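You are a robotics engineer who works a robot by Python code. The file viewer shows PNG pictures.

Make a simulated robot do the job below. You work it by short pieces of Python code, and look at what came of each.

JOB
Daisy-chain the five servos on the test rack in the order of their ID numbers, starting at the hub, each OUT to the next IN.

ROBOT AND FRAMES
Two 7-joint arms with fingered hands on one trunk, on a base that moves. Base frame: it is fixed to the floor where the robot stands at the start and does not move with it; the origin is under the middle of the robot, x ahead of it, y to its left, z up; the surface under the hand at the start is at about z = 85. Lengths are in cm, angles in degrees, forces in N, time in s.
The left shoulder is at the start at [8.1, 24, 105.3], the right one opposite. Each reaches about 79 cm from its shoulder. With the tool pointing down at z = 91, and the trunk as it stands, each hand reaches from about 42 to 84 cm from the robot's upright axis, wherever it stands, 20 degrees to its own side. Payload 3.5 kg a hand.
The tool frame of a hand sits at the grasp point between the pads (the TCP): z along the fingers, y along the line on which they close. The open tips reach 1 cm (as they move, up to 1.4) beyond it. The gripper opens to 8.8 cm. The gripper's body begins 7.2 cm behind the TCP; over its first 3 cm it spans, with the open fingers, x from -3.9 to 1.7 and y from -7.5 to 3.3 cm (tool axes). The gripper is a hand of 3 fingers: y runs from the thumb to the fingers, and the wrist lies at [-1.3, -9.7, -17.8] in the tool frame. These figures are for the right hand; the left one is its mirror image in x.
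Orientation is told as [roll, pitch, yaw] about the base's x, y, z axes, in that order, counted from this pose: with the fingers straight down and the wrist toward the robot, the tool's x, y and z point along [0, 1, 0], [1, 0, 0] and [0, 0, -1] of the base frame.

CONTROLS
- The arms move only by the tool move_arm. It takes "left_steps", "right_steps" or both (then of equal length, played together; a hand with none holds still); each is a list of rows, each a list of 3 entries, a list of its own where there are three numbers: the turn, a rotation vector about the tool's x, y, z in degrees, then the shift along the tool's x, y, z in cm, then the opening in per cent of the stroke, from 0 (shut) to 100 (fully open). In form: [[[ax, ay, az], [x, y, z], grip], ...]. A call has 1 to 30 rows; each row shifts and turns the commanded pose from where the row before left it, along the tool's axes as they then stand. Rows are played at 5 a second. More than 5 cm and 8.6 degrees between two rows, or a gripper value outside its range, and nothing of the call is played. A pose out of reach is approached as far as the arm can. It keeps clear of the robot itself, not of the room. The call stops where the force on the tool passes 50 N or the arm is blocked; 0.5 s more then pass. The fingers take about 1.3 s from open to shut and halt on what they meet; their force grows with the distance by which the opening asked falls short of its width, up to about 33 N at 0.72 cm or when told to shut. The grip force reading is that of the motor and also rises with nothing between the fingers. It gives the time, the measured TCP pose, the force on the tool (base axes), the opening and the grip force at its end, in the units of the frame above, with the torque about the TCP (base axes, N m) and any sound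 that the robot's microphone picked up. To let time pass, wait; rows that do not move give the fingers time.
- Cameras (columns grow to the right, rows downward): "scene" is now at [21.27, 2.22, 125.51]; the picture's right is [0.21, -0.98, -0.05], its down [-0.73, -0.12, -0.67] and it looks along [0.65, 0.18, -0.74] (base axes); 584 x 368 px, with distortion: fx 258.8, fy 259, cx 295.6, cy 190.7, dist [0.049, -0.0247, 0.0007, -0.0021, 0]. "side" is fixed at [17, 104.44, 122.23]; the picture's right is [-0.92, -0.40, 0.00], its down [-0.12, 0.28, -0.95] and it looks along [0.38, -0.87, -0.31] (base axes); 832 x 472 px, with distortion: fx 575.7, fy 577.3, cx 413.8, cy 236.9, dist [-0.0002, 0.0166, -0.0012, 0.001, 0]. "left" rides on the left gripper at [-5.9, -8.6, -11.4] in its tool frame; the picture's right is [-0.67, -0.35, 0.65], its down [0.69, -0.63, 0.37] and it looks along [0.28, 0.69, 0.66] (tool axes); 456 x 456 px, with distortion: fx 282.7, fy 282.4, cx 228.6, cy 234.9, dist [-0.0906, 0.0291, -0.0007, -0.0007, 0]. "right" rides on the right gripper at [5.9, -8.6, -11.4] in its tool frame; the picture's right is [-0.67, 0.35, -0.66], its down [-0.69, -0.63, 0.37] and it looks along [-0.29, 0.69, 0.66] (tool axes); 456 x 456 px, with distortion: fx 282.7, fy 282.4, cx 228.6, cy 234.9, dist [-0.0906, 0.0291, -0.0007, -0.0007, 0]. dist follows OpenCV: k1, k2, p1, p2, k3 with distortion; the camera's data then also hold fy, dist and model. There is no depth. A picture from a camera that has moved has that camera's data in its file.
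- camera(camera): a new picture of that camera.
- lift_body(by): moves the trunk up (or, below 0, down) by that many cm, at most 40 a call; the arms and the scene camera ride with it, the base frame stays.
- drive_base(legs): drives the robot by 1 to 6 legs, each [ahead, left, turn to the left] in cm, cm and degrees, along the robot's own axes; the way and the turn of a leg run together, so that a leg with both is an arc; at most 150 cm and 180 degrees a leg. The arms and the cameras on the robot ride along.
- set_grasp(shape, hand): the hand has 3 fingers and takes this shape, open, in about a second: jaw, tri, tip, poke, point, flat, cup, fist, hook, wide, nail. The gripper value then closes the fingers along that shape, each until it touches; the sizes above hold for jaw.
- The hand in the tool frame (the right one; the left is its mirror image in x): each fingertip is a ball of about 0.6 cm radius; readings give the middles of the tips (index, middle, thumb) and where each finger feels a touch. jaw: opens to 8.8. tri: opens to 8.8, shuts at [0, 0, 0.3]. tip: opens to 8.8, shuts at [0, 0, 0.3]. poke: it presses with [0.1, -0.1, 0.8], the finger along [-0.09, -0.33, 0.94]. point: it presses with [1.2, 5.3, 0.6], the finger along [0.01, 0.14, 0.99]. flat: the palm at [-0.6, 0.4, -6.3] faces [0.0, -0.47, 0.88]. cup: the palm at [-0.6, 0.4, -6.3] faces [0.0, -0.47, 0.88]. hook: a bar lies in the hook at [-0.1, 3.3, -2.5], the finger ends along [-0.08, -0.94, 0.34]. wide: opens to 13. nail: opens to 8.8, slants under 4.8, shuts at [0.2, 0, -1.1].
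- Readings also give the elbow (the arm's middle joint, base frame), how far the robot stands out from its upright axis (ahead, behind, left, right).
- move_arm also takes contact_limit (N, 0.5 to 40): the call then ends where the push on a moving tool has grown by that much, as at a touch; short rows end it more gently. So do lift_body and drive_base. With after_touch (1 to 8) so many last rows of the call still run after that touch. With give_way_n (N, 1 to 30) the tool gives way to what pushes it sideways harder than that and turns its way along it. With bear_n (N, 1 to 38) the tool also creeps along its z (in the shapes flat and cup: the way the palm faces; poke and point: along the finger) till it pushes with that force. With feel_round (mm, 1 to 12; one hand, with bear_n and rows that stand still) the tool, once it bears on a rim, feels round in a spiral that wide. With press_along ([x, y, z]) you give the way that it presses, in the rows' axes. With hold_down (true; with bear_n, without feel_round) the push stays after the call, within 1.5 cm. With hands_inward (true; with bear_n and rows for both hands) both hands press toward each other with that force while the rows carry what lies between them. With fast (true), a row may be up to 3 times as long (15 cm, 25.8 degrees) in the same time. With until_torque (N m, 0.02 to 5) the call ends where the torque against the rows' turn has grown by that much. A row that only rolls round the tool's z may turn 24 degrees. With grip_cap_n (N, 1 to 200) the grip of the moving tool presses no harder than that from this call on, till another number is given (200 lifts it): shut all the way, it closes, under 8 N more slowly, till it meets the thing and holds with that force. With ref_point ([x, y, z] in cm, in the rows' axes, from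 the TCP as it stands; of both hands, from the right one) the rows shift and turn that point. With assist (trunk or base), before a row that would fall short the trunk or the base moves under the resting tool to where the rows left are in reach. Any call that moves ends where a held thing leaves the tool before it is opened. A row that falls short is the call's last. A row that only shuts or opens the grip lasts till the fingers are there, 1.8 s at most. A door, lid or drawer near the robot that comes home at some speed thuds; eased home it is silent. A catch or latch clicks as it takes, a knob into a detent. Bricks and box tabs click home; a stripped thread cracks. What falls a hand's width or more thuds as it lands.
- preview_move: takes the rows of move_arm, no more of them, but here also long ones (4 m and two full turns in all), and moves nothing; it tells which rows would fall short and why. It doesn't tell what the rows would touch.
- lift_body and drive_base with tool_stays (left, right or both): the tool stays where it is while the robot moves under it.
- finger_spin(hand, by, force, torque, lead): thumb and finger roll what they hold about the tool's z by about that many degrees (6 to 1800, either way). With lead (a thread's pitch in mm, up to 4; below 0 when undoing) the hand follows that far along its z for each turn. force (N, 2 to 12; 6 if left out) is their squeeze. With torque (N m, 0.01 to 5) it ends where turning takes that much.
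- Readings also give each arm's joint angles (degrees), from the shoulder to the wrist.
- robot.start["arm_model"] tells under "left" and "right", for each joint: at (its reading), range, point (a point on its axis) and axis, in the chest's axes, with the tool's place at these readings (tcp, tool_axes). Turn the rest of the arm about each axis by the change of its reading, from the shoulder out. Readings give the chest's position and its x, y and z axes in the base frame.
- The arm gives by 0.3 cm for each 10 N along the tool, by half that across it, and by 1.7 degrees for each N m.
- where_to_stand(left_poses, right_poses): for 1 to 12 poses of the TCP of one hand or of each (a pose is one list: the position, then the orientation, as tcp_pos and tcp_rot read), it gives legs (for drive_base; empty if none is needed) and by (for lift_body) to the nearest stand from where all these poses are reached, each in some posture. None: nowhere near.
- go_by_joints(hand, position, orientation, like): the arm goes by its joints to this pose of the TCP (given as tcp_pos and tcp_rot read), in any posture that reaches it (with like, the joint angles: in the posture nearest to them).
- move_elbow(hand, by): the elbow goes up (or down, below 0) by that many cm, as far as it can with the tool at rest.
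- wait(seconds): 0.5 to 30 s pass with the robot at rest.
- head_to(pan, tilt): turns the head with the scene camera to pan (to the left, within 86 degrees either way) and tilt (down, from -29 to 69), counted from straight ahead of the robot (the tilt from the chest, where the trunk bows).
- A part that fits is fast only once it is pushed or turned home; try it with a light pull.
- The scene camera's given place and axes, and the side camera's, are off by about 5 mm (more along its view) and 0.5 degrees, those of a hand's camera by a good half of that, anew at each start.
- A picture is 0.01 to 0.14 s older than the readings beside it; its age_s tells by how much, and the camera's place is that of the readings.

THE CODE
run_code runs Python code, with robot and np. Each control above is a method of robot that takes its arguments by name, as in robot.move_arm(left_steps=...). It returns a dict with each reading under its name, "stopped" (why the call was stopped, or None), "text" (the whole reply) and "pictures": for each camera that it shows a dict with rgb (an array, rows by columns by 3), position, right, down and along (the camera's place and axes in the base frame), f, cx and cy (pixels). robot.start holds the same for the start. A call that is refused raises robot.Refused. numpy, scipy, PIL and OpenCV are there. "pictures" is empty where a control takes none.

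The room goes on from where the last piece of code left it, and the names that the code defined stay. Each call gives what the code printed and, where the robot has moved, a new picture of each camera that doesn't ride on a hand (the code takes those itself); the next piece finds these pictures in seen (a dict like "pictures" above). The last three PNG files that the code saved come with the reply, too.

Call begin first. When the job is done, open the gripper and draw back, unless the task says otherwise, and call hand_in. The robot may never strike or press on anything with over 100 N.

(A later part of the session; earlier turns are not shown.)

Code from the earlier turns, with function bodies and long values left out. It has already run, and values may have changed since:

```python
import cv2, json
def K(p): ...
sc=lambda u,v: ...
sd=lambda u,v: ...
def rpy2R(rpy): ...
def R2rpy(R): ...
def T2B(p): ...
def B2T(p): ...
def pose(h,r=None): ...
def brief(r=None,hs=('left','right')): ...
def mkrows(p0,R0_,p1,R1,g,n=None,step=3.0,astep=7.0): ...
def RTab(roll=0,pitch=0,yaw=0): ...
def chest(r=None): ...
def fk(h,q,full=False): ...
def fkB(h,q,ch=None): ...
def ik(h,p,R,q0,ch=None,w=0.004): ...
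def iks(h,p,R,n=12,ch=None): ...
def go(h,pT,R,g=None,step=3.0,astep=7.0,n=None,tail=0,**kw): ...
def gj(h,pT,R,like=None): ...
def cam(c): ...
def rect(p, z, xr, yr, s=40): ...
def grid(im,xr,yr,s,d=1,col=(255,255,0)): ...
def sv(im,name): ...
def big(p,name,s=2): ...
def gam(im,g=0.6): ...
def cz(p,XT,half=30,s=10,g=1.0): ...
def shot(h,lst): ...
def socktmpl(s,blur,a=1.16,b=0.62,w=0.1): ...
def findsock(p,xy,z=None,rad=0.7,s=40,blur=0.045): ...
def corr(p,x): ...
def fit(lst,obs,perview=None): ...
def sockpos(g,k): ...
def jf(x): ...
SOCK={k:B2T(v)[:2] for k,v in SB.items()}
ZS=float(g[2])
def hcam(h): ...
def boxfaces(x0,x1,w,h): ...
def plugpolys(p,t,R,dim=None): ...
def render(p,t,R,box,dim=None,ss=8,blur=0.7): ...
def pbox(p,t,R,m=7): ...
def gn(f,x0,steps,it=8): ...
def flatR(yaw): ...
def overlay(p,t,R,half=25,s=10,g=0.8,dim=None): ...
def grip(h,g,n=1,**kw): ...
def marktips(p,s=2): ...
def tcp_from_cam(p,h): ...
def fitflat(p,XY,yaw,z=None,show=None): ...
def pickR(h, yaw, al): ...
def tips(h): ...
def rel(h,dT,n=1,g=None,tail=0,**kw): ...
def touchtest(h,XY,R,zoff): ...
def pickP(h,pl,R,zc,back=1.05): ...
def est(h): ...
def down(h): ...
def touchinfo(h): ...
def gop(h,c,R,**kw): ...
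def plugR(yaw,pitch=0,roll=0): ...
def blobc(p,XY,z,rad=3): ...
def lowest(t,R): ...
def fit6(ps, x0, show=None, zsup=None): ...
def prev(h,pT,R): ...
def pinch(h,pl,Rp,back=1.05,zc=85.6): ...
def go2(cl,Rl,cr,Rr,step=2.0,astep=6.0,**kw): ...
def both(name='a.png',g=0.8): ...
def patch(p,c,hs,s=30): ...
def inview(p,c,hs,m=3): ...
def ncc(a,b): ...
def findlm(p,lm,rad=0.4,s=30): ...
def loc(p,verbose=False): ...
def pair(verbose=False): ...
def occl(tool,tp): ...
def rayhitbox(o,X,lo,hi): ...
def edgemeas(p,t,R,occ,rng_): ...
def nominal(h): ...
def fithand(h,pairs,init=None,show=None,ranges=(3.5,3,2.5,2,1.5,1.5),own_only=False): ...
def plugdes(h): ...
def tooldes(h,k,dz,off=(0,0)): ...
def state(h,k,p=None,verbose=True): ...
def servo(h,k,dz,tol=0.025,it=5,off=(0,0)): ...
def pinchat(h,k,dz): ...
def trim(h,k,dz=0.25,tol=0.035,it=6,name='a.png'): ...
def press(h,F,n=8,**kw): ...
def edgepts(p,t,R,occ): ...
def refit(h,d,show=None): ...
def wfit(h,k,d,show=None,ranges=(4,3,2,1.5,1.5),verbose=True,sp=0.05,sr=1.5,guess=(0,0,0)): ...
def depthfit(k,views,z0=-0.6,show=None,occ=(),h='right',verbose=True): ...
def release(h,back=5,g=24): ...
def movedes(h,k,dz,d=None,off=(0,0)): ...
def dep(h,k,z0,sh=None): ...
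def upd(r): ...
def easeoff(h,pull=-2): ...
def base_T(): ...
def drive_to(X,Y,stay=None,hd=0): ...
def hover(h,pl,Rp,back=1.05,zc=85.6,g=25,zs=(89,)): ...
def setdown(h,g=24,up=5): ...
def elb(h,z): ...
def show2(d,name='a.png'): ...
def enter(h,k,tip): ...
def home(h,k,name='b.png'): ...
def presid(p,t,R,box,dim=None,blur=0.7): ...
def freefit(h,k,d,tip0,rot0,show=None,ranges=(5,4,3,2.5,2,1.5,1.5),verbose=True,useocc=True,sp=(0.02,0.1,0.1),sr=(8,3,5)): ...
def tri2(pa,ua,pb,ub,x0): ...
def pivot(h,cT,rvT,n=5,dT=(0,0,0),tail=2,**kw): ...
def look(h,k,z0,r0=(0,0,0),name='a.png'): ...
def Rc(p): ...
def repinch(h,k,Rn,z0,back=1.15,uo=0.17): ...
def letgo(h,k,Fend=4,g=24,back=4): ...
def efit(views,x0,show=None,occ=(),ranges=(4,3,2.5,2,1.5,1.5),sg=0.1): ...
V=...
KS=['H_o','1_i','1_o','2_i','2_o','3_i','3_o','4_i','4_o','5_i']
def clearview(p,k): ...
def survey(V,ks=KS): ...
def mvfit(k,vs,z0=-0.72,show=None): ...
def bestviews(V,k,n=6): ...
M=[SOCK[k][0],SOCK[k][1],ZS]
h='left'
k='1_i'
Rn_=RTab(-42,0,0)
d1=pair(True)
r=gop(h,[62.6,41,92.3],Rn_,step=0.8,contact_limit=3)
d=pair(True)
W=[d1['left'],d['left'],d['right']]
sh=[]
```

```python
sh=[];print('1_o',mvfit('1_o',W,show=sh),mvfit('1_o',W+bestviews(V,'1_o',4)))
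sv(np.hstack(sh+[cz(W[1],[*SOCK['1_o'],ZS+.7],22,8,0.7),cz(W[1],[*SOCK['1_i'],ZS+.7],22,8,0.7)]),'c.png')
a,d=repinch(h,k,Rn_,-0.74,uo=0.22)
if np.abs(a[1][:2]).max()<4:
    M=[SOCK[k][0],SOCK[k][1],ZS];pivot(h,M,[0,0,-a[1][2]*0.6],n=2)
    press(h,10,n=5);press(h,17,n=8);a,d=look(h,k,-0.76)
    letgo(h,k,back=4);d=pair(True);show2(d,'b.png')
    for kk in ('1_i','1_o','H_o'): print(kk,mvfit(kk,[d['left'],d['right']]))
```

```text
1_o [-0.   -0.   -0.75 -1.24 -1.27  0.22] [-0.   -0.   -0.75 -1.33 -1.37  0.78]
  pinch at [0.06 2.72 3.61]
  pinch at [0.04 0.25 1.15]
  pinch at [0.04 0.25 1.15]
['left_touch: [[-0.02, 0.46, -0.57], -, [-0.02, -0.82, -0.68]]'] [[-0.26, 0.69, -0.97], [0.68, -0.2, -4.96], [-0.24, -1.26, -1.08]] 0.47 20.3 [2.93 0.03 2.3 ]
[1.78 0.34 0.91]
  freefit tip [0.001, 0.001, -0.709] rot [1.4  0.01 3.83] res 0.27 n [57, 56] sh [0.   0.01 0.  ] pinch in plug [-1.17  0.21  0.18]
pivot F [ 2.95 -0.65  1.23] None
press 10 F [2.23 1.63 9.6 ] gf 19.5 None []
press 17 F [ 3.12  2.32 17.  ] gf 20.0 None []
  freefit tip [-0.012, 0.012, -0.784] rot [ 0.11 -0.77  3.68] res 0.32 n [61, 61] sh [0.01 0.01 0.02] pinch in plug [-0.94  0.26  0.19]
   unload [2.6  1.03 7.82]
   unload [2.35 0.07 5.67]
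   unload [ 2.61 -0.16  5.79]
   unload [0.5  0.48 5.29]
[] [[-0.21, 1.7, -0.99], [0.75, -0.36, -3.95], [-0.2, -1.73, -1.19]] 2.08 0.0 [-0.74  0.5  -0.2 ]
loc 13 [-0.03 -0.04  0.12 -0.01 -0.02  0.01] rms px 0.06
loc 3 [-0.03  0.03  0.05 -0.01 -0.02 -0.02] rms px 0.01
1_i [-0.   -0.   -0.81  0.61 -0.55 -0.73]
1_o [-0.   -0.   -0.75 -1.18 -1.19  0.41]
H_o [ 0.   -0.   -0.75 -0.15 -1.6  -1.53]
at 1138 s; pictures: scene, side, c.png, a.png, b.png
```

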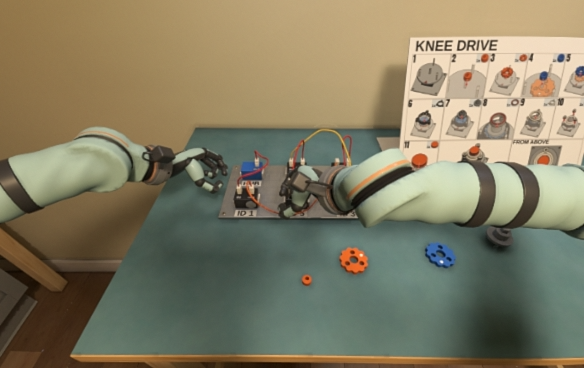

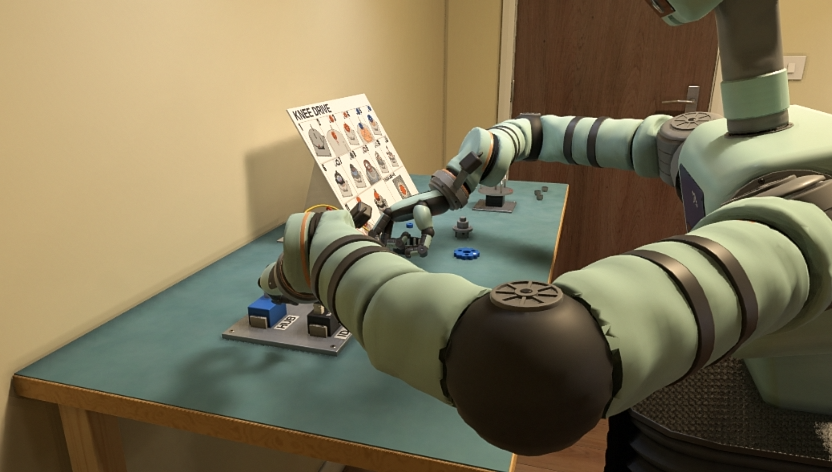

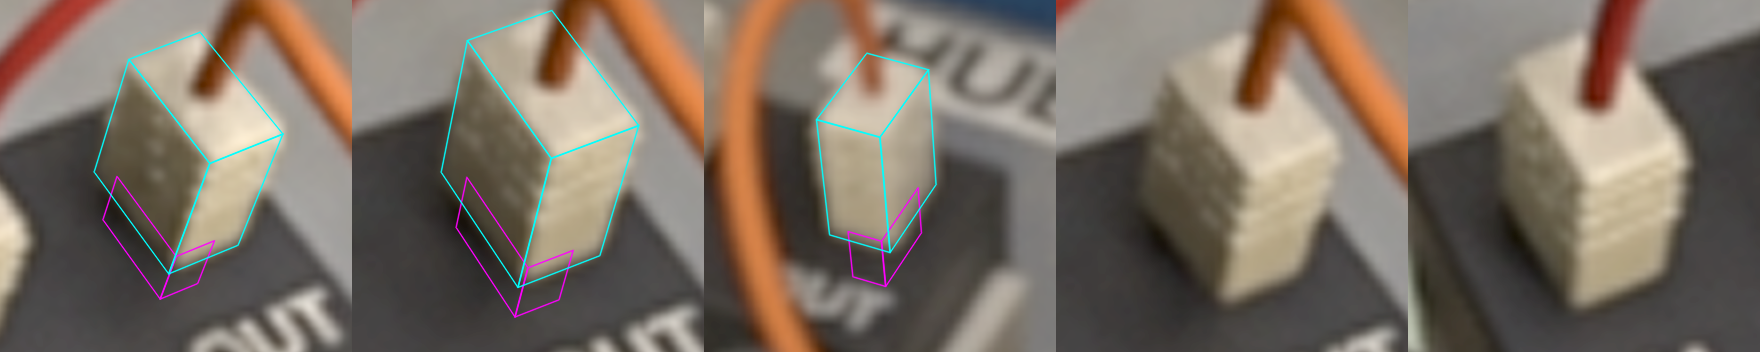

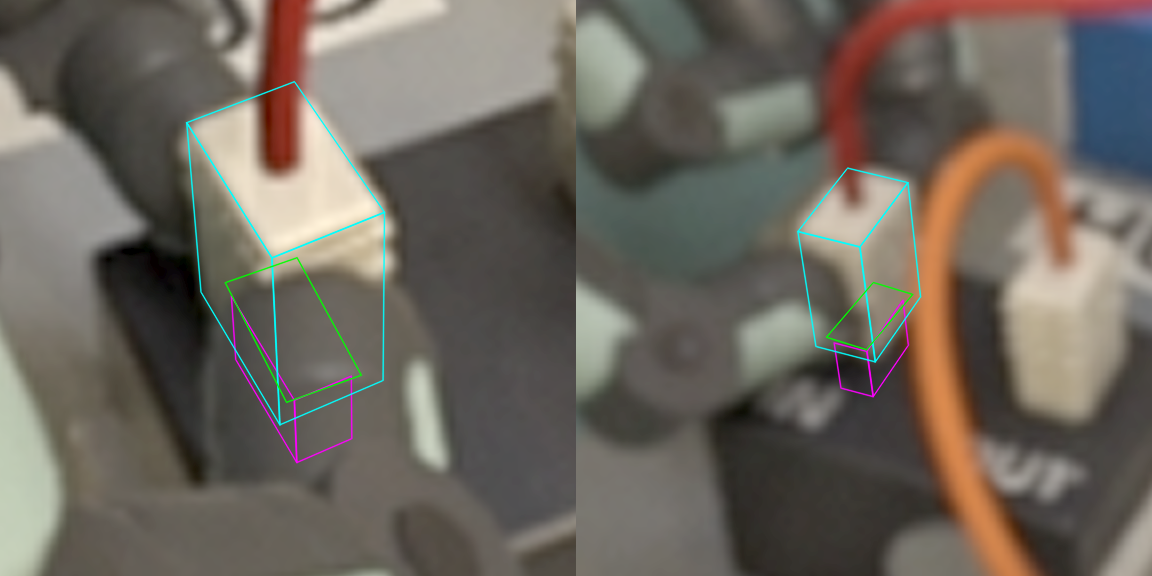

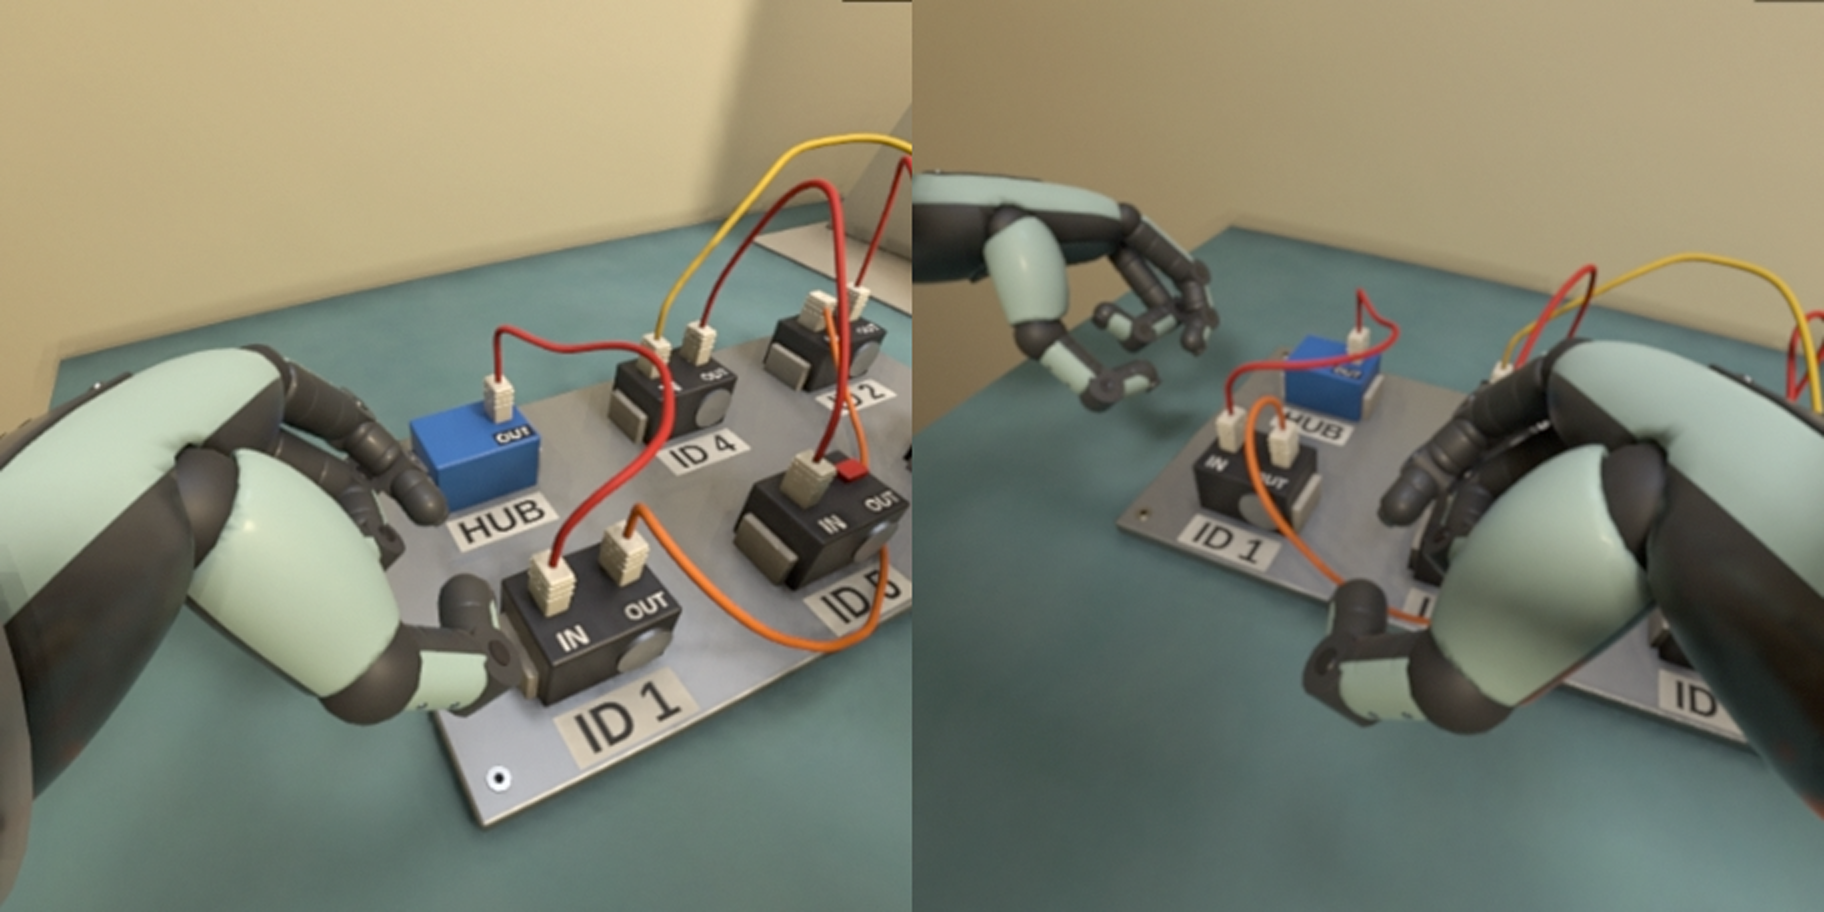

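```python
k='H_o';Rn_=RTab(-42,0,0)
r=gop(h,[65,42.5,94.5],Rn_,step=1.0,g=24,contact_limit=3);print(r['stopped'])
r=gop(h,[71.6,40.5,94.2],Rn_,step=1.0,contact_limit=3);print(r['stopped'])
r=gop(h,[71.6,38.4,92.3],Rn_,step=0.8,contact_limit=3);print(r['stopped'])
gop('right',[55,30,97],RTab(40),step=1);d=pair(True);show2(d,'c.png')
if not r['stopped']:
    a,d=repinch(h,k,Rn_,-0.75,uo=0.22)
    if np.abs(a[1][:2]).max()<4:
        M=[SOCK[k][0],SOCK[k][1],ZS];pivot(h,M,[0,0,-a[1][2]*0.6],n=2)
        press(h,10,n=5);press(h,17,n=8);a,d=look(h,k,-0.76)
        letgo(h,k,back=4);d=pair(True);show2(d,'b.png')
        print(k,mvfit(k,[d['left'],d['right']]))
```

```text
None
None
None
loc 6 [ 0.05 -0.02  0.05  0.02  0.02  0.01] rms px 0.02
loc 3 [ 0.04  0.09 -0.03 -0.04  0.01 -0.04] rms px 0.01
  pinch at [-0.17  2.88  3.8 ]
  pinch at [0.   0.17 1.11]
  pinch at [-0.04  0.23  1.12]
['left_touch: [[-0.08, 0.39, -0.51], -, [0.03, -0.79, -0.72]]'] [[-0.28, 0.81, -0.99], [0.7, -0.25, -4.98], [-0.23, -1.2, -1.15]] 0.46 19.7 [ 3.   -0.18  1.1 ]
[1.73 0.16 1.17]
  freefit tip [-0.002, 0.004, -0.717] rot [1.32 0.07 3.7 ] res 0.27 n [53, 66] sh [0.01 0.01 0.03] pinch in plug [-1.27  0.17  0.17]
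pivot F [ 3.8  -0.68  1.54] None
press 10 F [2.81 1.46 8.8 ] gf 19.9 None []
press 17 F [ 2.68  2.78 16.4 ] gf 19.7 None []
  freefit tip [-0.005, 0.004, -0.77] rot [-1.15 -2.2   0.39] res 0.29 n [58, 62] sh [ 0.02 -0.    0.05] pinch in plug [-1.    0.18  0.15]
   unload [2.08 0.64 7.72]
   unload [2.17 1.08 6.77]
   unload [-0.38  0.16  5.39]
[] [[-0.19, 1.7, -1.01], [0.7, -0.3, -4.01], [-0.14, -1.76, -1.19]] 2.12 0.1 [0.06 0.5  0.1 ]
loc 6 [-0.05  0.06  0.03  0.02 -0.03  0.05] rms px 0.06
loc 3 [ 0.05 -0.   -0.03 -0.01  0.02 -0.02] rms px 0.01
H_o [-0.    0.   -0.79 -0.04 -0.58 -4.84]
at 1165 s; pictures: scene, side, c.png, a.png, b.png
```

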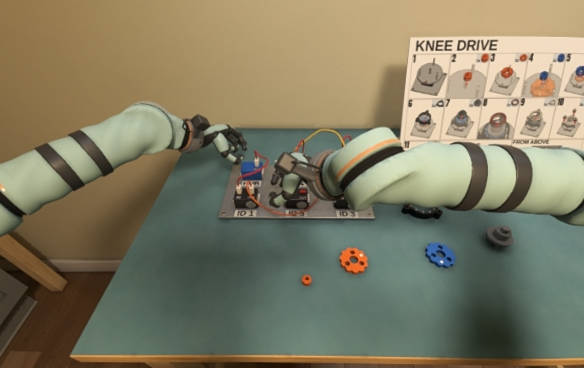

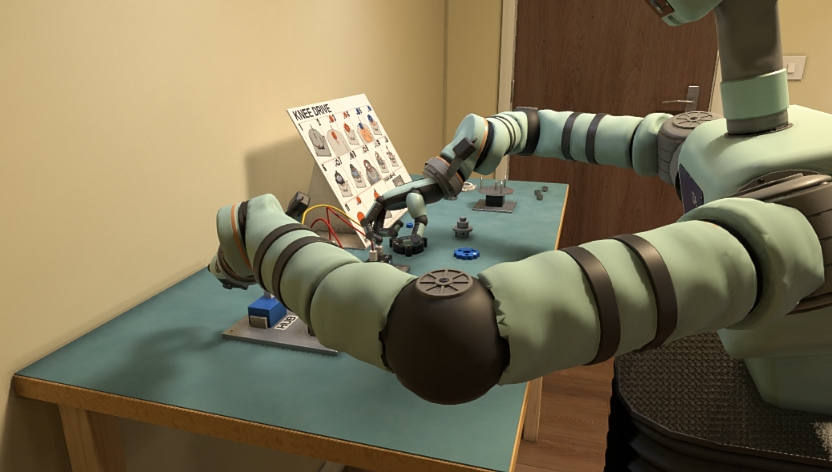

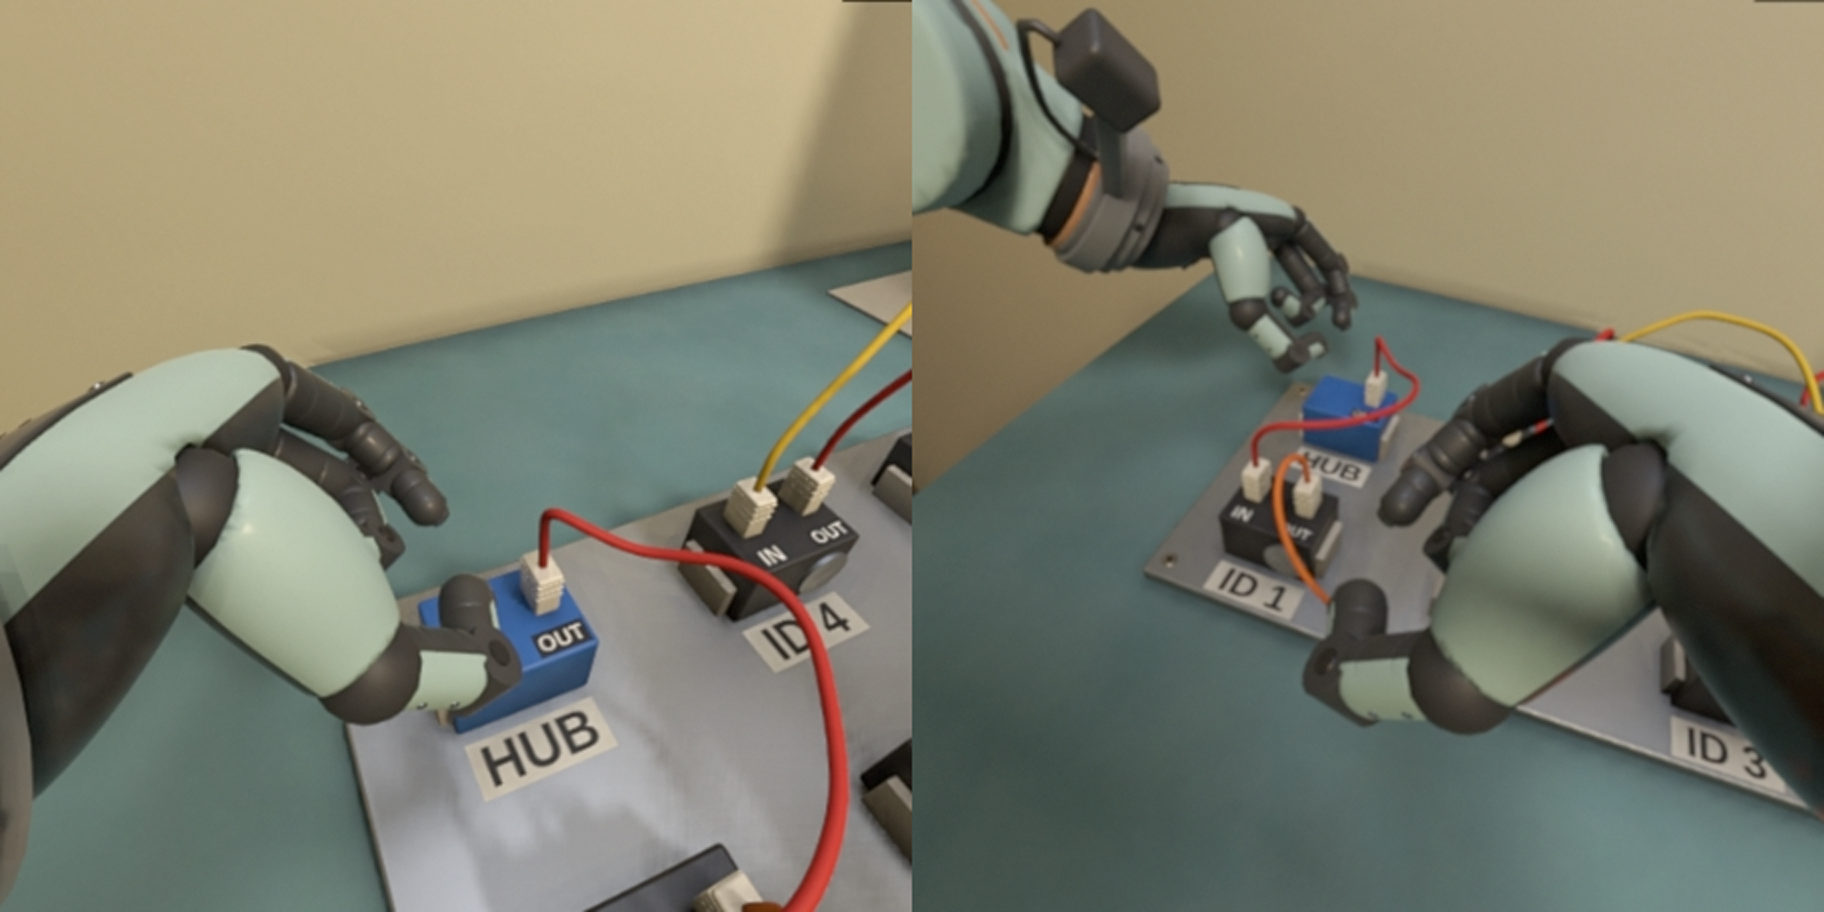

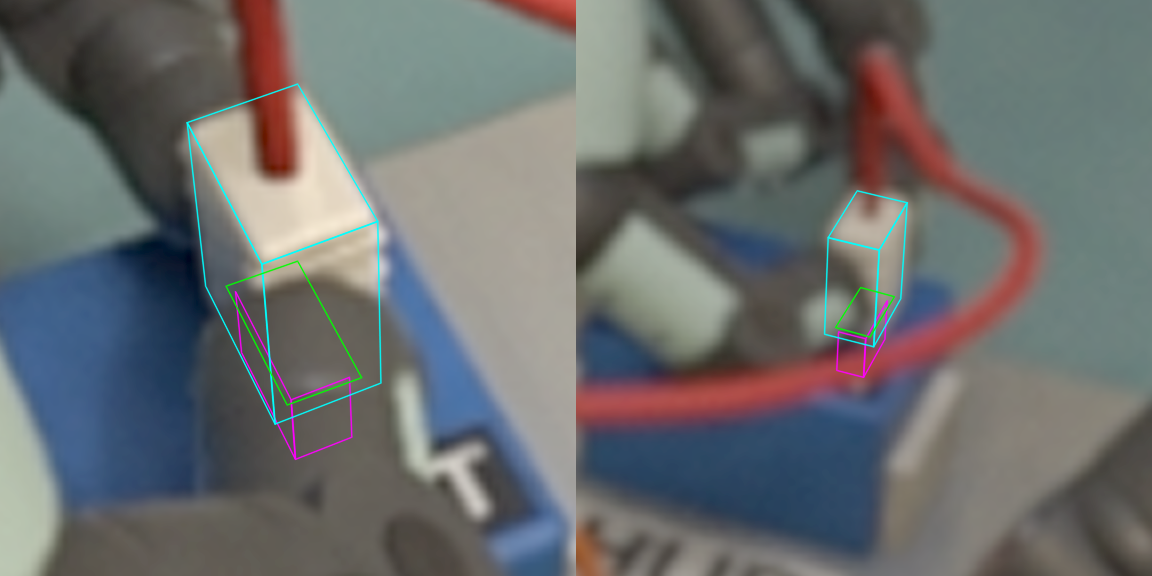

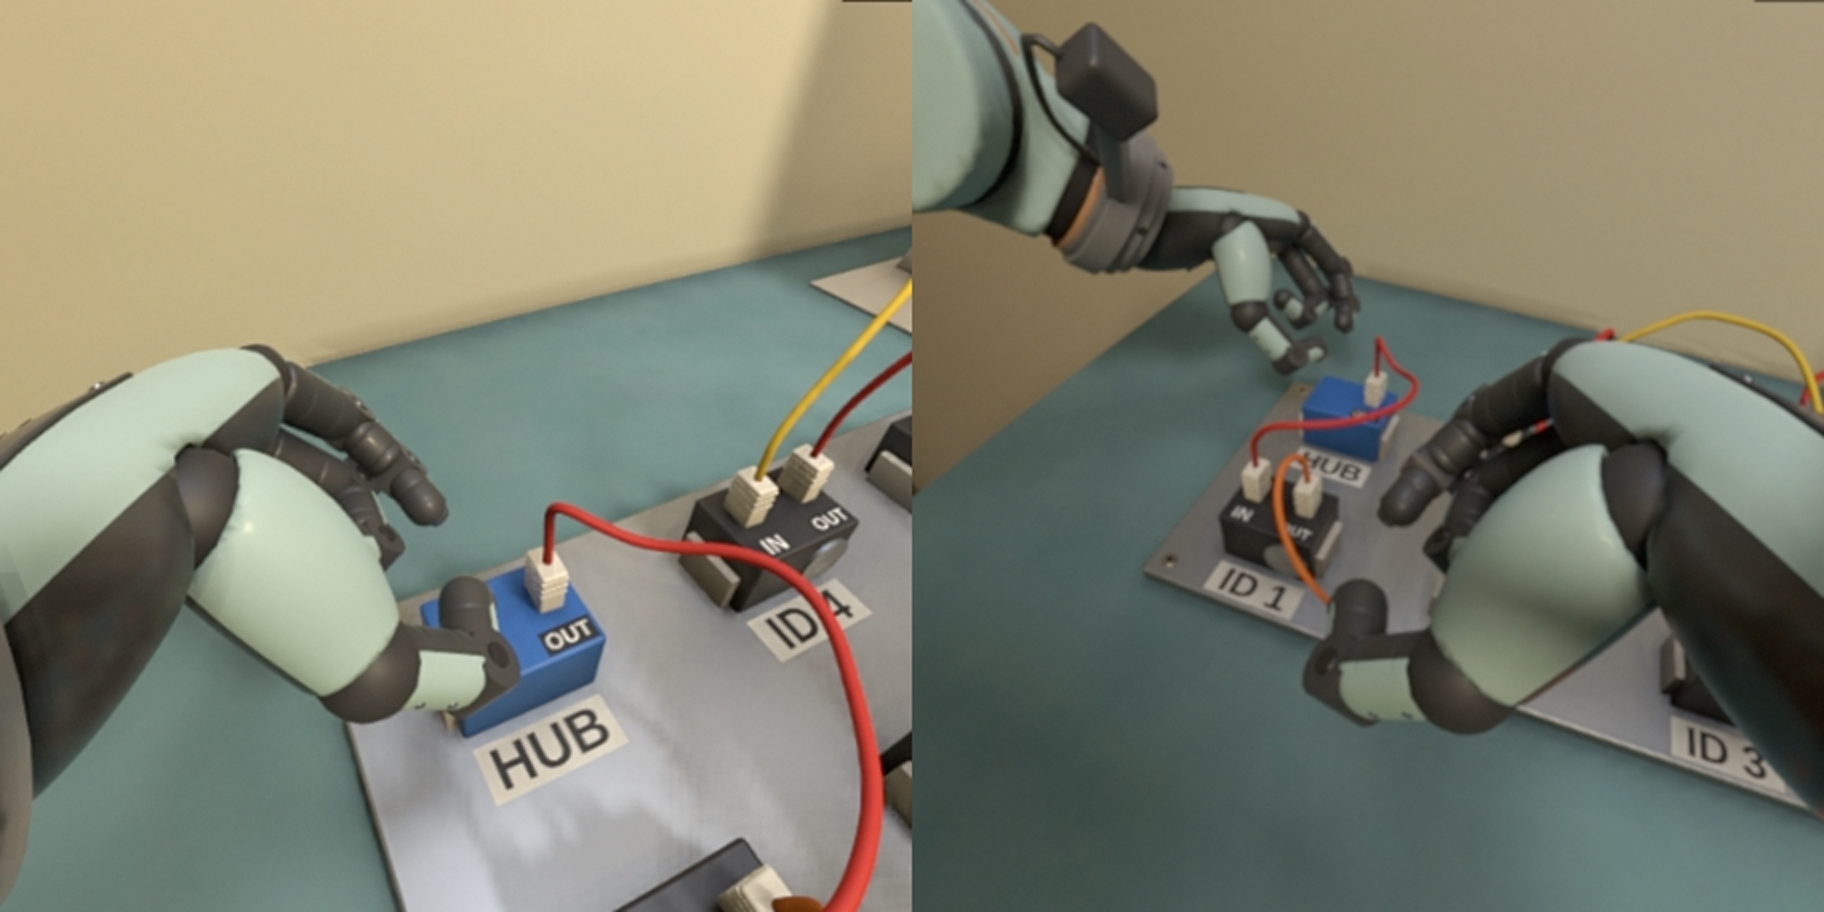

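```python
r=gop('left',[70,43,98],RTab(-40),step=1.2,contact_limit=3);print(r['stopped'])
r=go2([56,44,96],RTab(-32),[53,27,96],RTab(30),step=1.5,contact_limit=4)
upd(robot.wait(seconds=15))
V=[]
for cl,Rl,cr,Rr in (([56,43,95],RTab(-30),[53,20,93],RTab(20)),([54,35,93],RTab(-20),[55,10,93.5],RTab(25)),([54,26,94],RTab(-30),[55,6,96],RTab(35))):
    r=go2(cl,Rl,cr,Rr,step=1.5,contact_limit=4)
    if r['stopped']: break
    d=pair();V+=[d['left'],d['right']]
ims=[]
for k in KS:
    vs=bestviews(V,k)
    if vs: print(k,len(vs),mvfit(k,vs));ims.append(cz(vs[0],[*SOCK[k],ZS+0.7],22,8,0.7))
    else: print(k,'no view');ims.append(np.zeros((352,352,3),np.uint8))
sv(np.vstack([np.hstack(ims[:5]),np.hstack(ims[5:])]),'a.png')
```

```text
None
H_o 4 [-0.    0.   -0.8   0.44 -1.31 -6.19]
1_i 1 [-0.   -0.   -0.52 -1.13 -5.71 -1.63]
1_o 2 [ 0.    0.   -0.76 -1.3  -0.99  2.35]
2_i 2 [ 0.   -0.   -0.74  1.6  -2.22  7.3 ]
2_o 5 [ 0.   -0.   -0.75  0.21 -0.83 -1.69]
3_i 4 [ 0.   -0.   -0.77  0.44  1.44  2.66]
3_o 4 [-0.   -0.   -0.78  0.03 -0.96 -4.4 ]
4_i 5 [ 0.   -0.   -0.78  0.87 -1.3  -3.35]
4_o 5 [ 0.    0.   -0.79  0.94 -0.44  1.6 ]
5_i 4 [ 0.    0.   -0.79  0.21 -0.43  2.84]
at 1205 s; pictures: scene, side, a.png
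```

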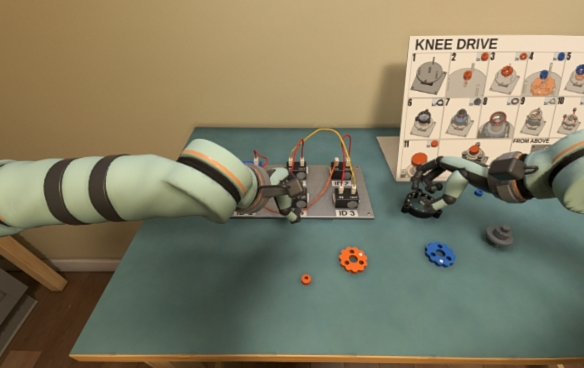

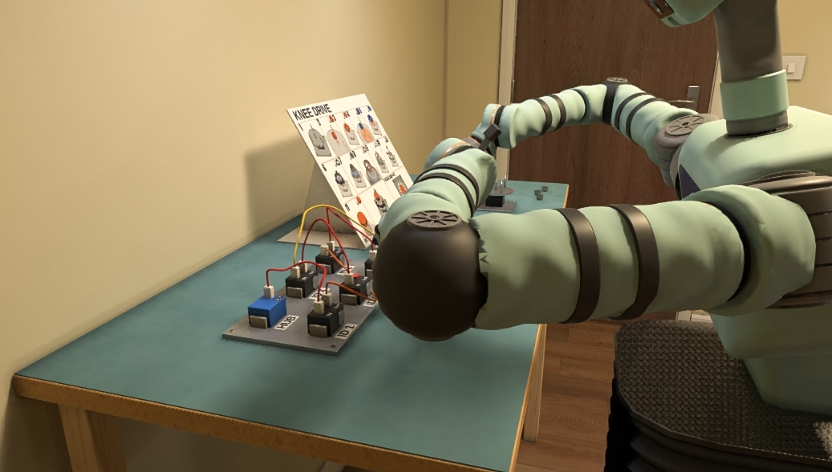

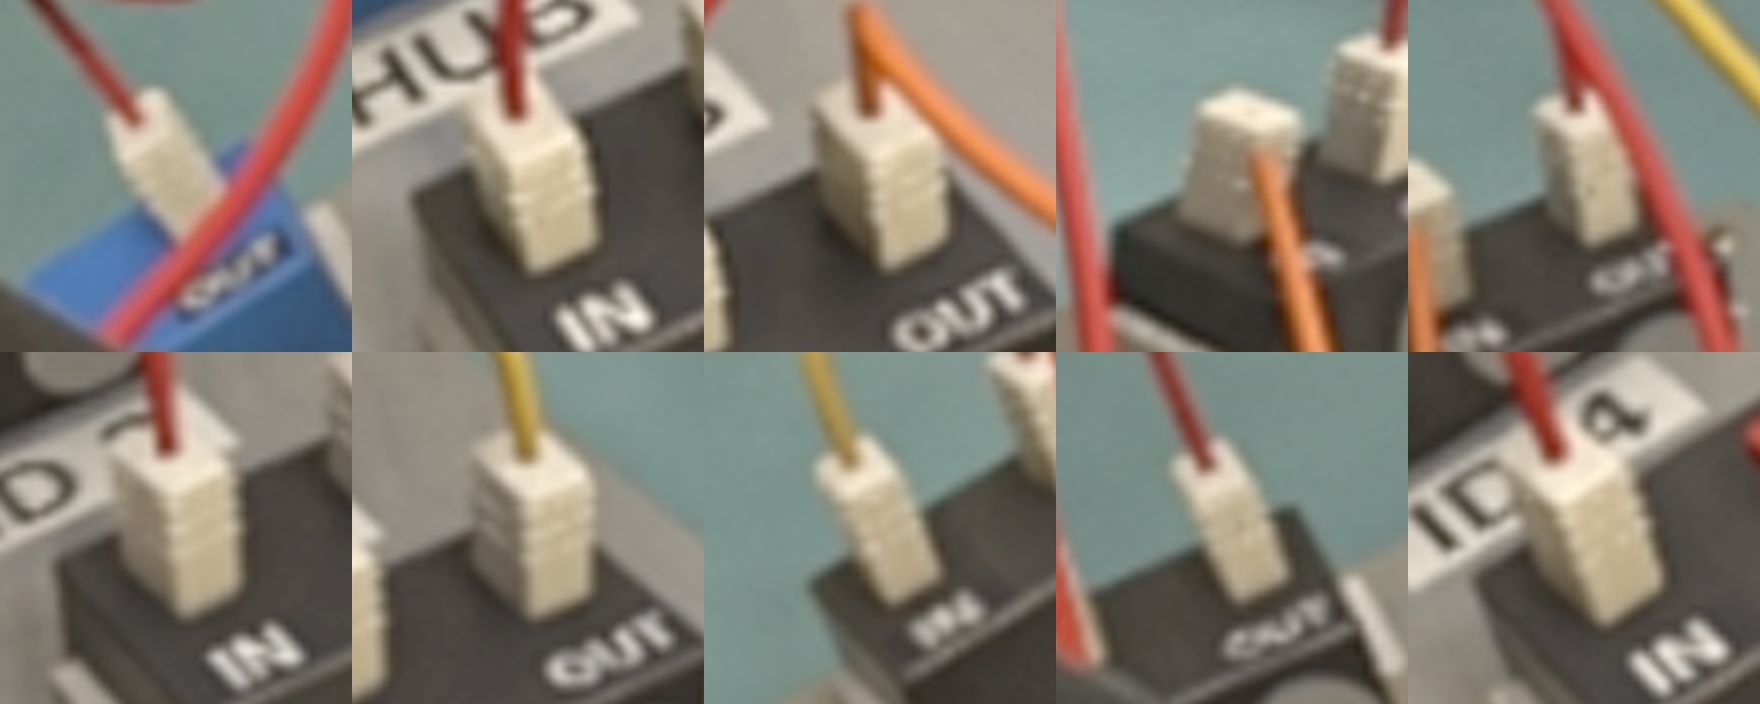

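```python
V2=[]
for cl,Rl,cr,Rr in (([53,38,96],RTab(-30),[52,20,96],RTab(30)),([57,47,93],RTab(-30),[53,29,94],RTab(30))):
    r=go2(cl,Rl,cr,Rr,step=1.5,contact_limit=4)
    if r['stopped']: break
    d=pair(True);V2+=[d['left'],d['right']]
sh=[];vs=[V[0]]+[p for p in V2 if clearview(p,'1_i')];print(len(vs),mvfit('1_i',vs,show=sh));sv(np.hstack(sh),'a.png')
vs=bestviews(V+V2,'1_o');print('1_o',len(vs),mvfit('1_o',vs));vs=bestviews(V+V2,'2_i');print('2_i',len(vs),mvfit('2_i',vs))
```

```text
loc 8 [ 0.01  0.03 -0.04 -0.06  0.03  0.  ] rms px 0.06
loc 5 [ 0.1  -0.01  0.09 -0.02  0.1   0.01] rms px 0.04
loc 8 [-0.02  0.05 -0.05 -0.07  0.02  0.03] rms px 0.05
loc 4 [-0.09 -0.05 -0.06  0.02 -0.03  0.02] rms px 0.03
3 [-0.    0.   -0.78  0.41 -1.47 -1.01]
1_o 4 [ 0.    0.   -0.76 -1.23 -1.6   2.69]
2_i 3 [ 0.   -0.   -0.74  1.51 -2.29  6.15]
at 1217 s; pictures: scene, side, a.png
```

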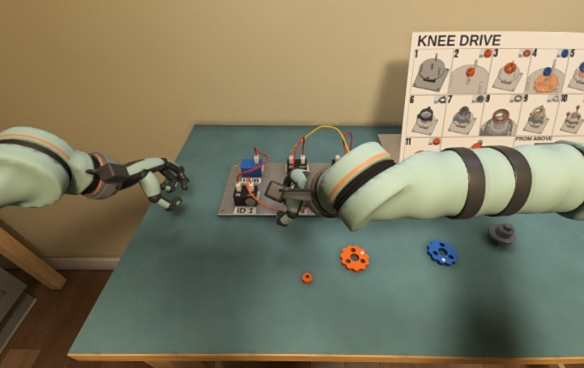

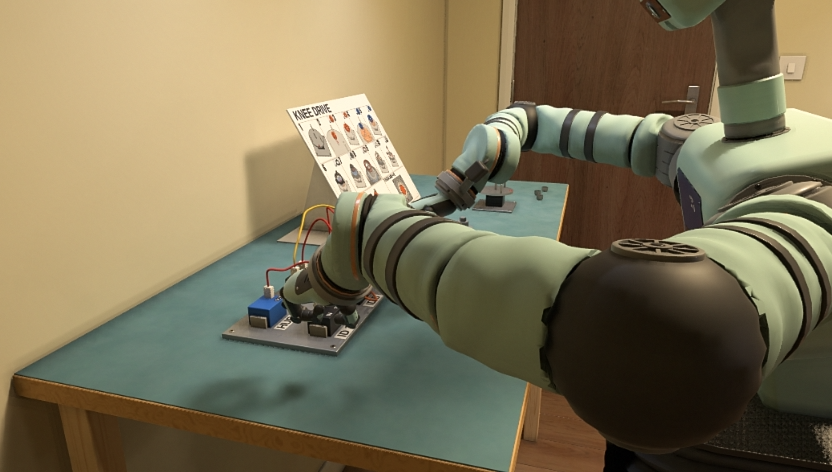

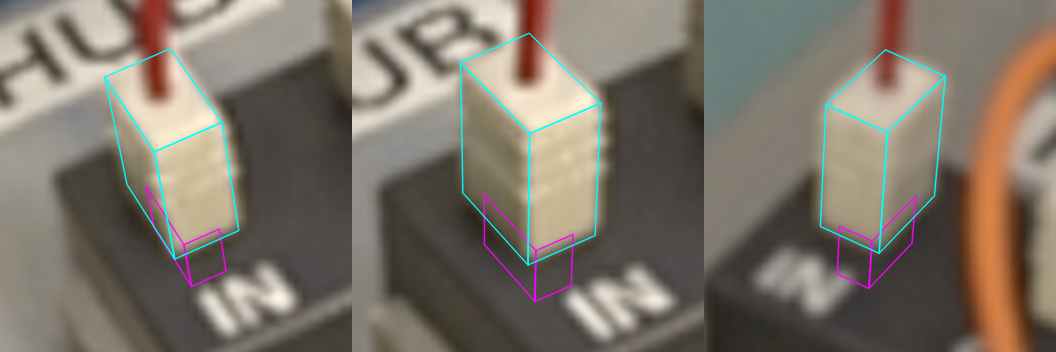

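```python
go2([50,47,104],RTab(-25),[49,12,104],RTab(25),step=2)
grip('left',100,7);grip('right',100,7)
drive_to(-12,25)
upd(robot.wait(seconds=3));brief()
s0=robot.start['pictures']['side']['rgb'];s1=cam('side')['rgb']
crop=lambda im:cv2.resize(im[80:440,150:600],None,fx=2,fy=2,interpolation=cv2.INTER_CUBIC)
sv(np.hstack([crop(s0),crop(s1)]),'a.png')
upd(robot.head_to(pan=-15,tilt=28));p=cam('scene');sv(cv2.resize(np.hstack([robot.start['pictures']['scene']['rgb'],p['rgb']]),None,fx=1.6,fy=1.6,interpolation=cv2.INTER_CUBIC),'b.png')
```

```text
base (array([-12.32,  24.89]), np.float64(0.0020960592015448754)) None
left T [ 35.14  46.29 102.91] rpyT [-25.1  -0.3   0.1] F [0.05 0.4  0.3 ] op 8.02 gf 0.0 q [ 90 101 -53 130 111 -65  86] elb [  6.43  76.18 114.86]
right T [ 34.04  11.72 103.03] rpyT [25.2  0.  -0.3] F [ 0.76 -0.4   0.7 ] op 8.67 gf 0.1 q [102  88 -60 135 104 -75 109] elb [ 13.1  -23.31 115.48]
at 1241 s; pictures: scene, side, a.png, b.png
```

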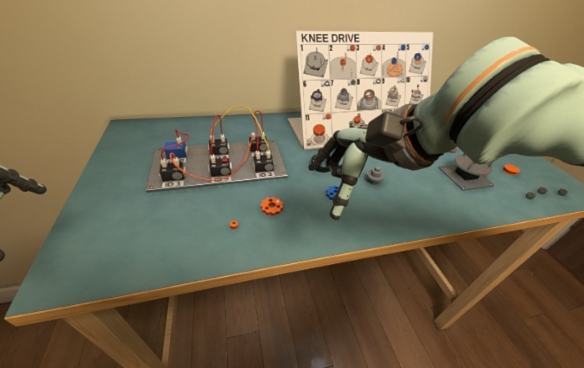

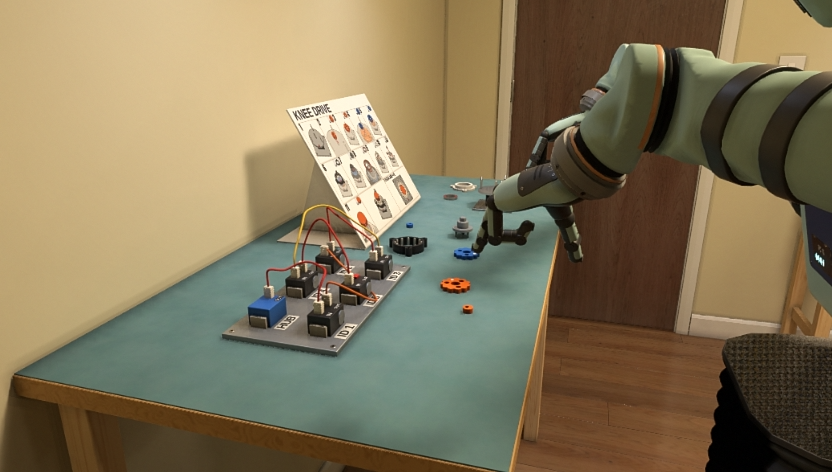

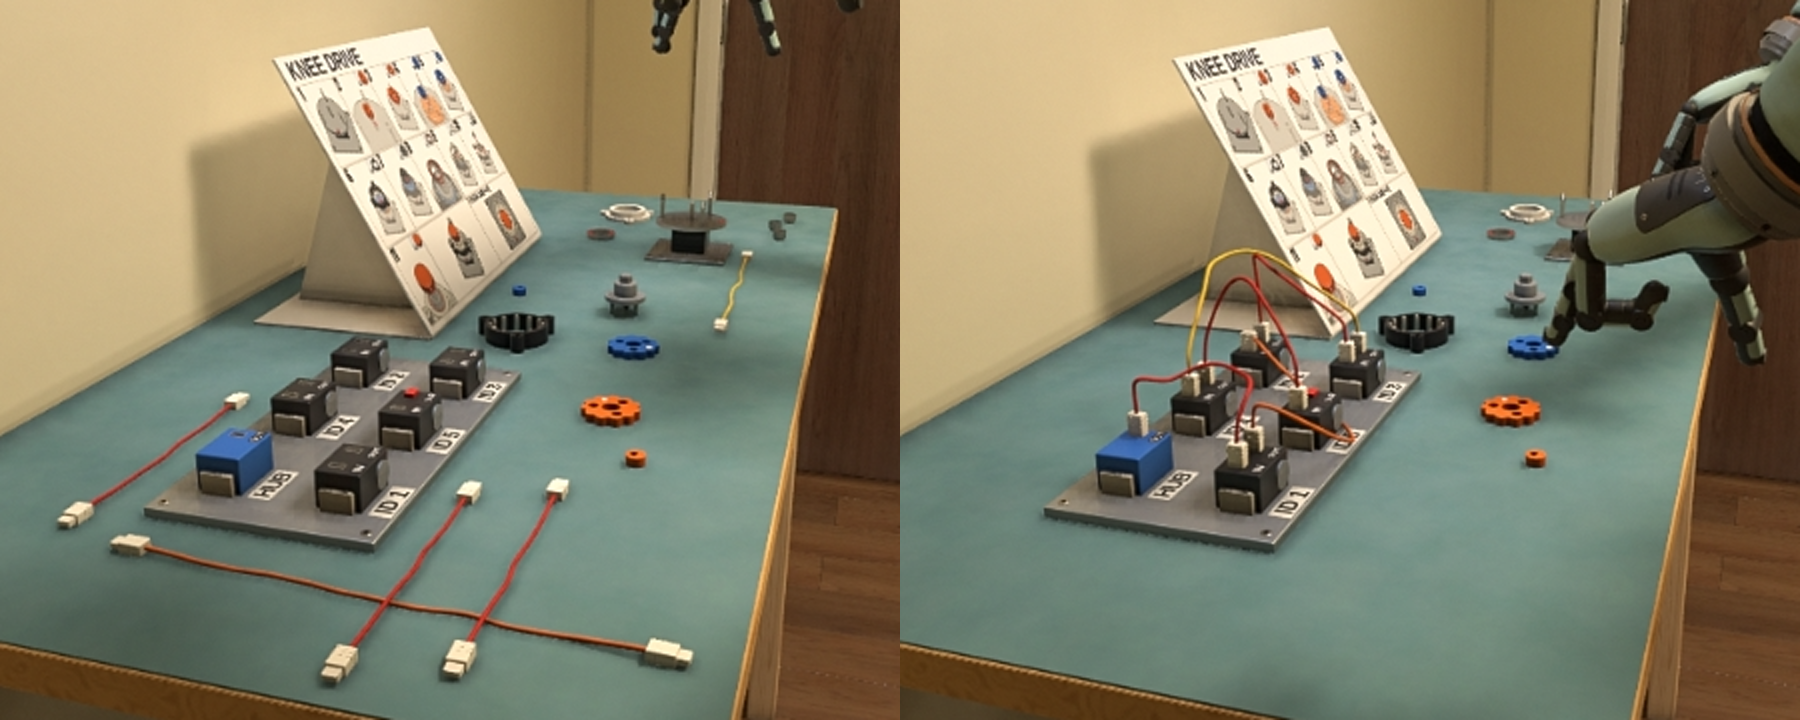

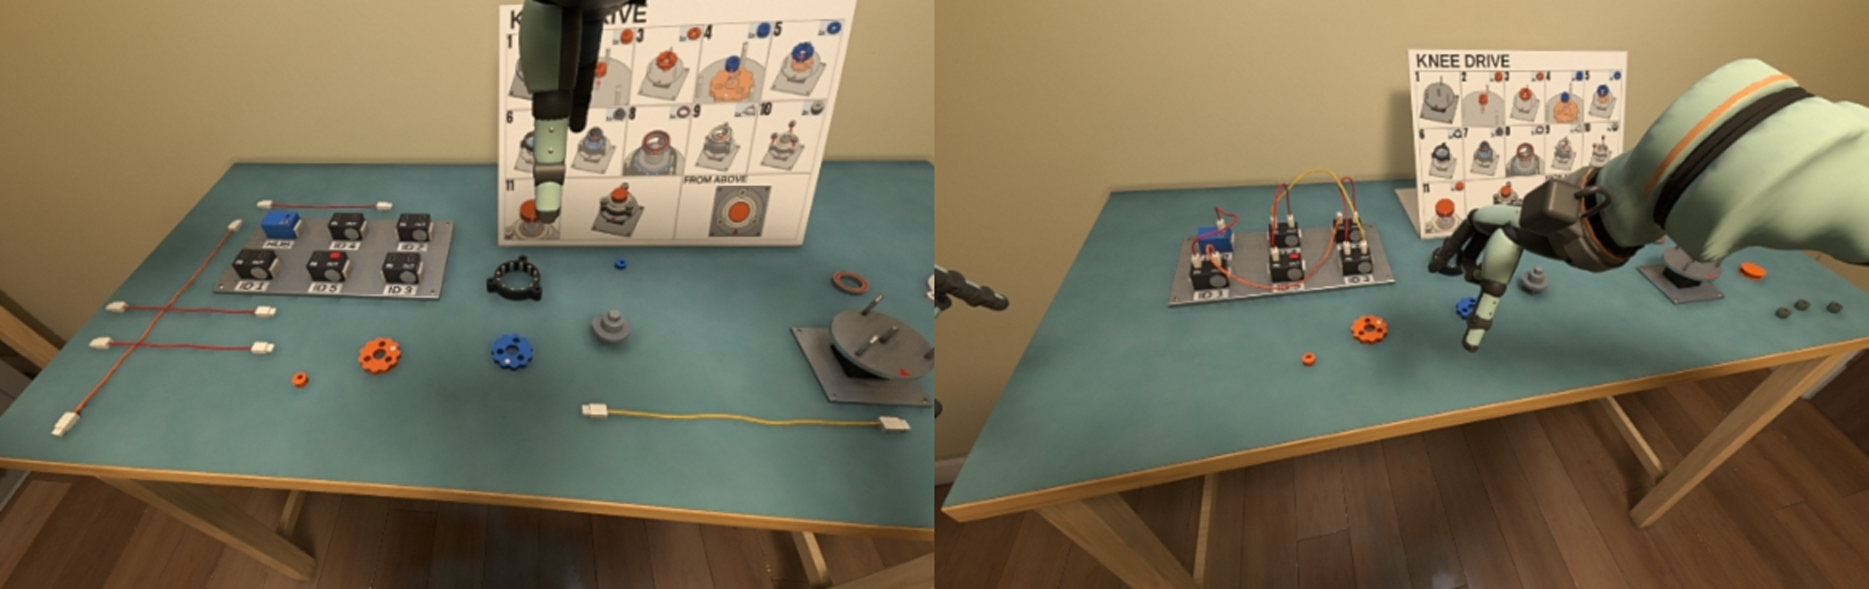

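Request:
hand_in()

```text
Handed in.
```

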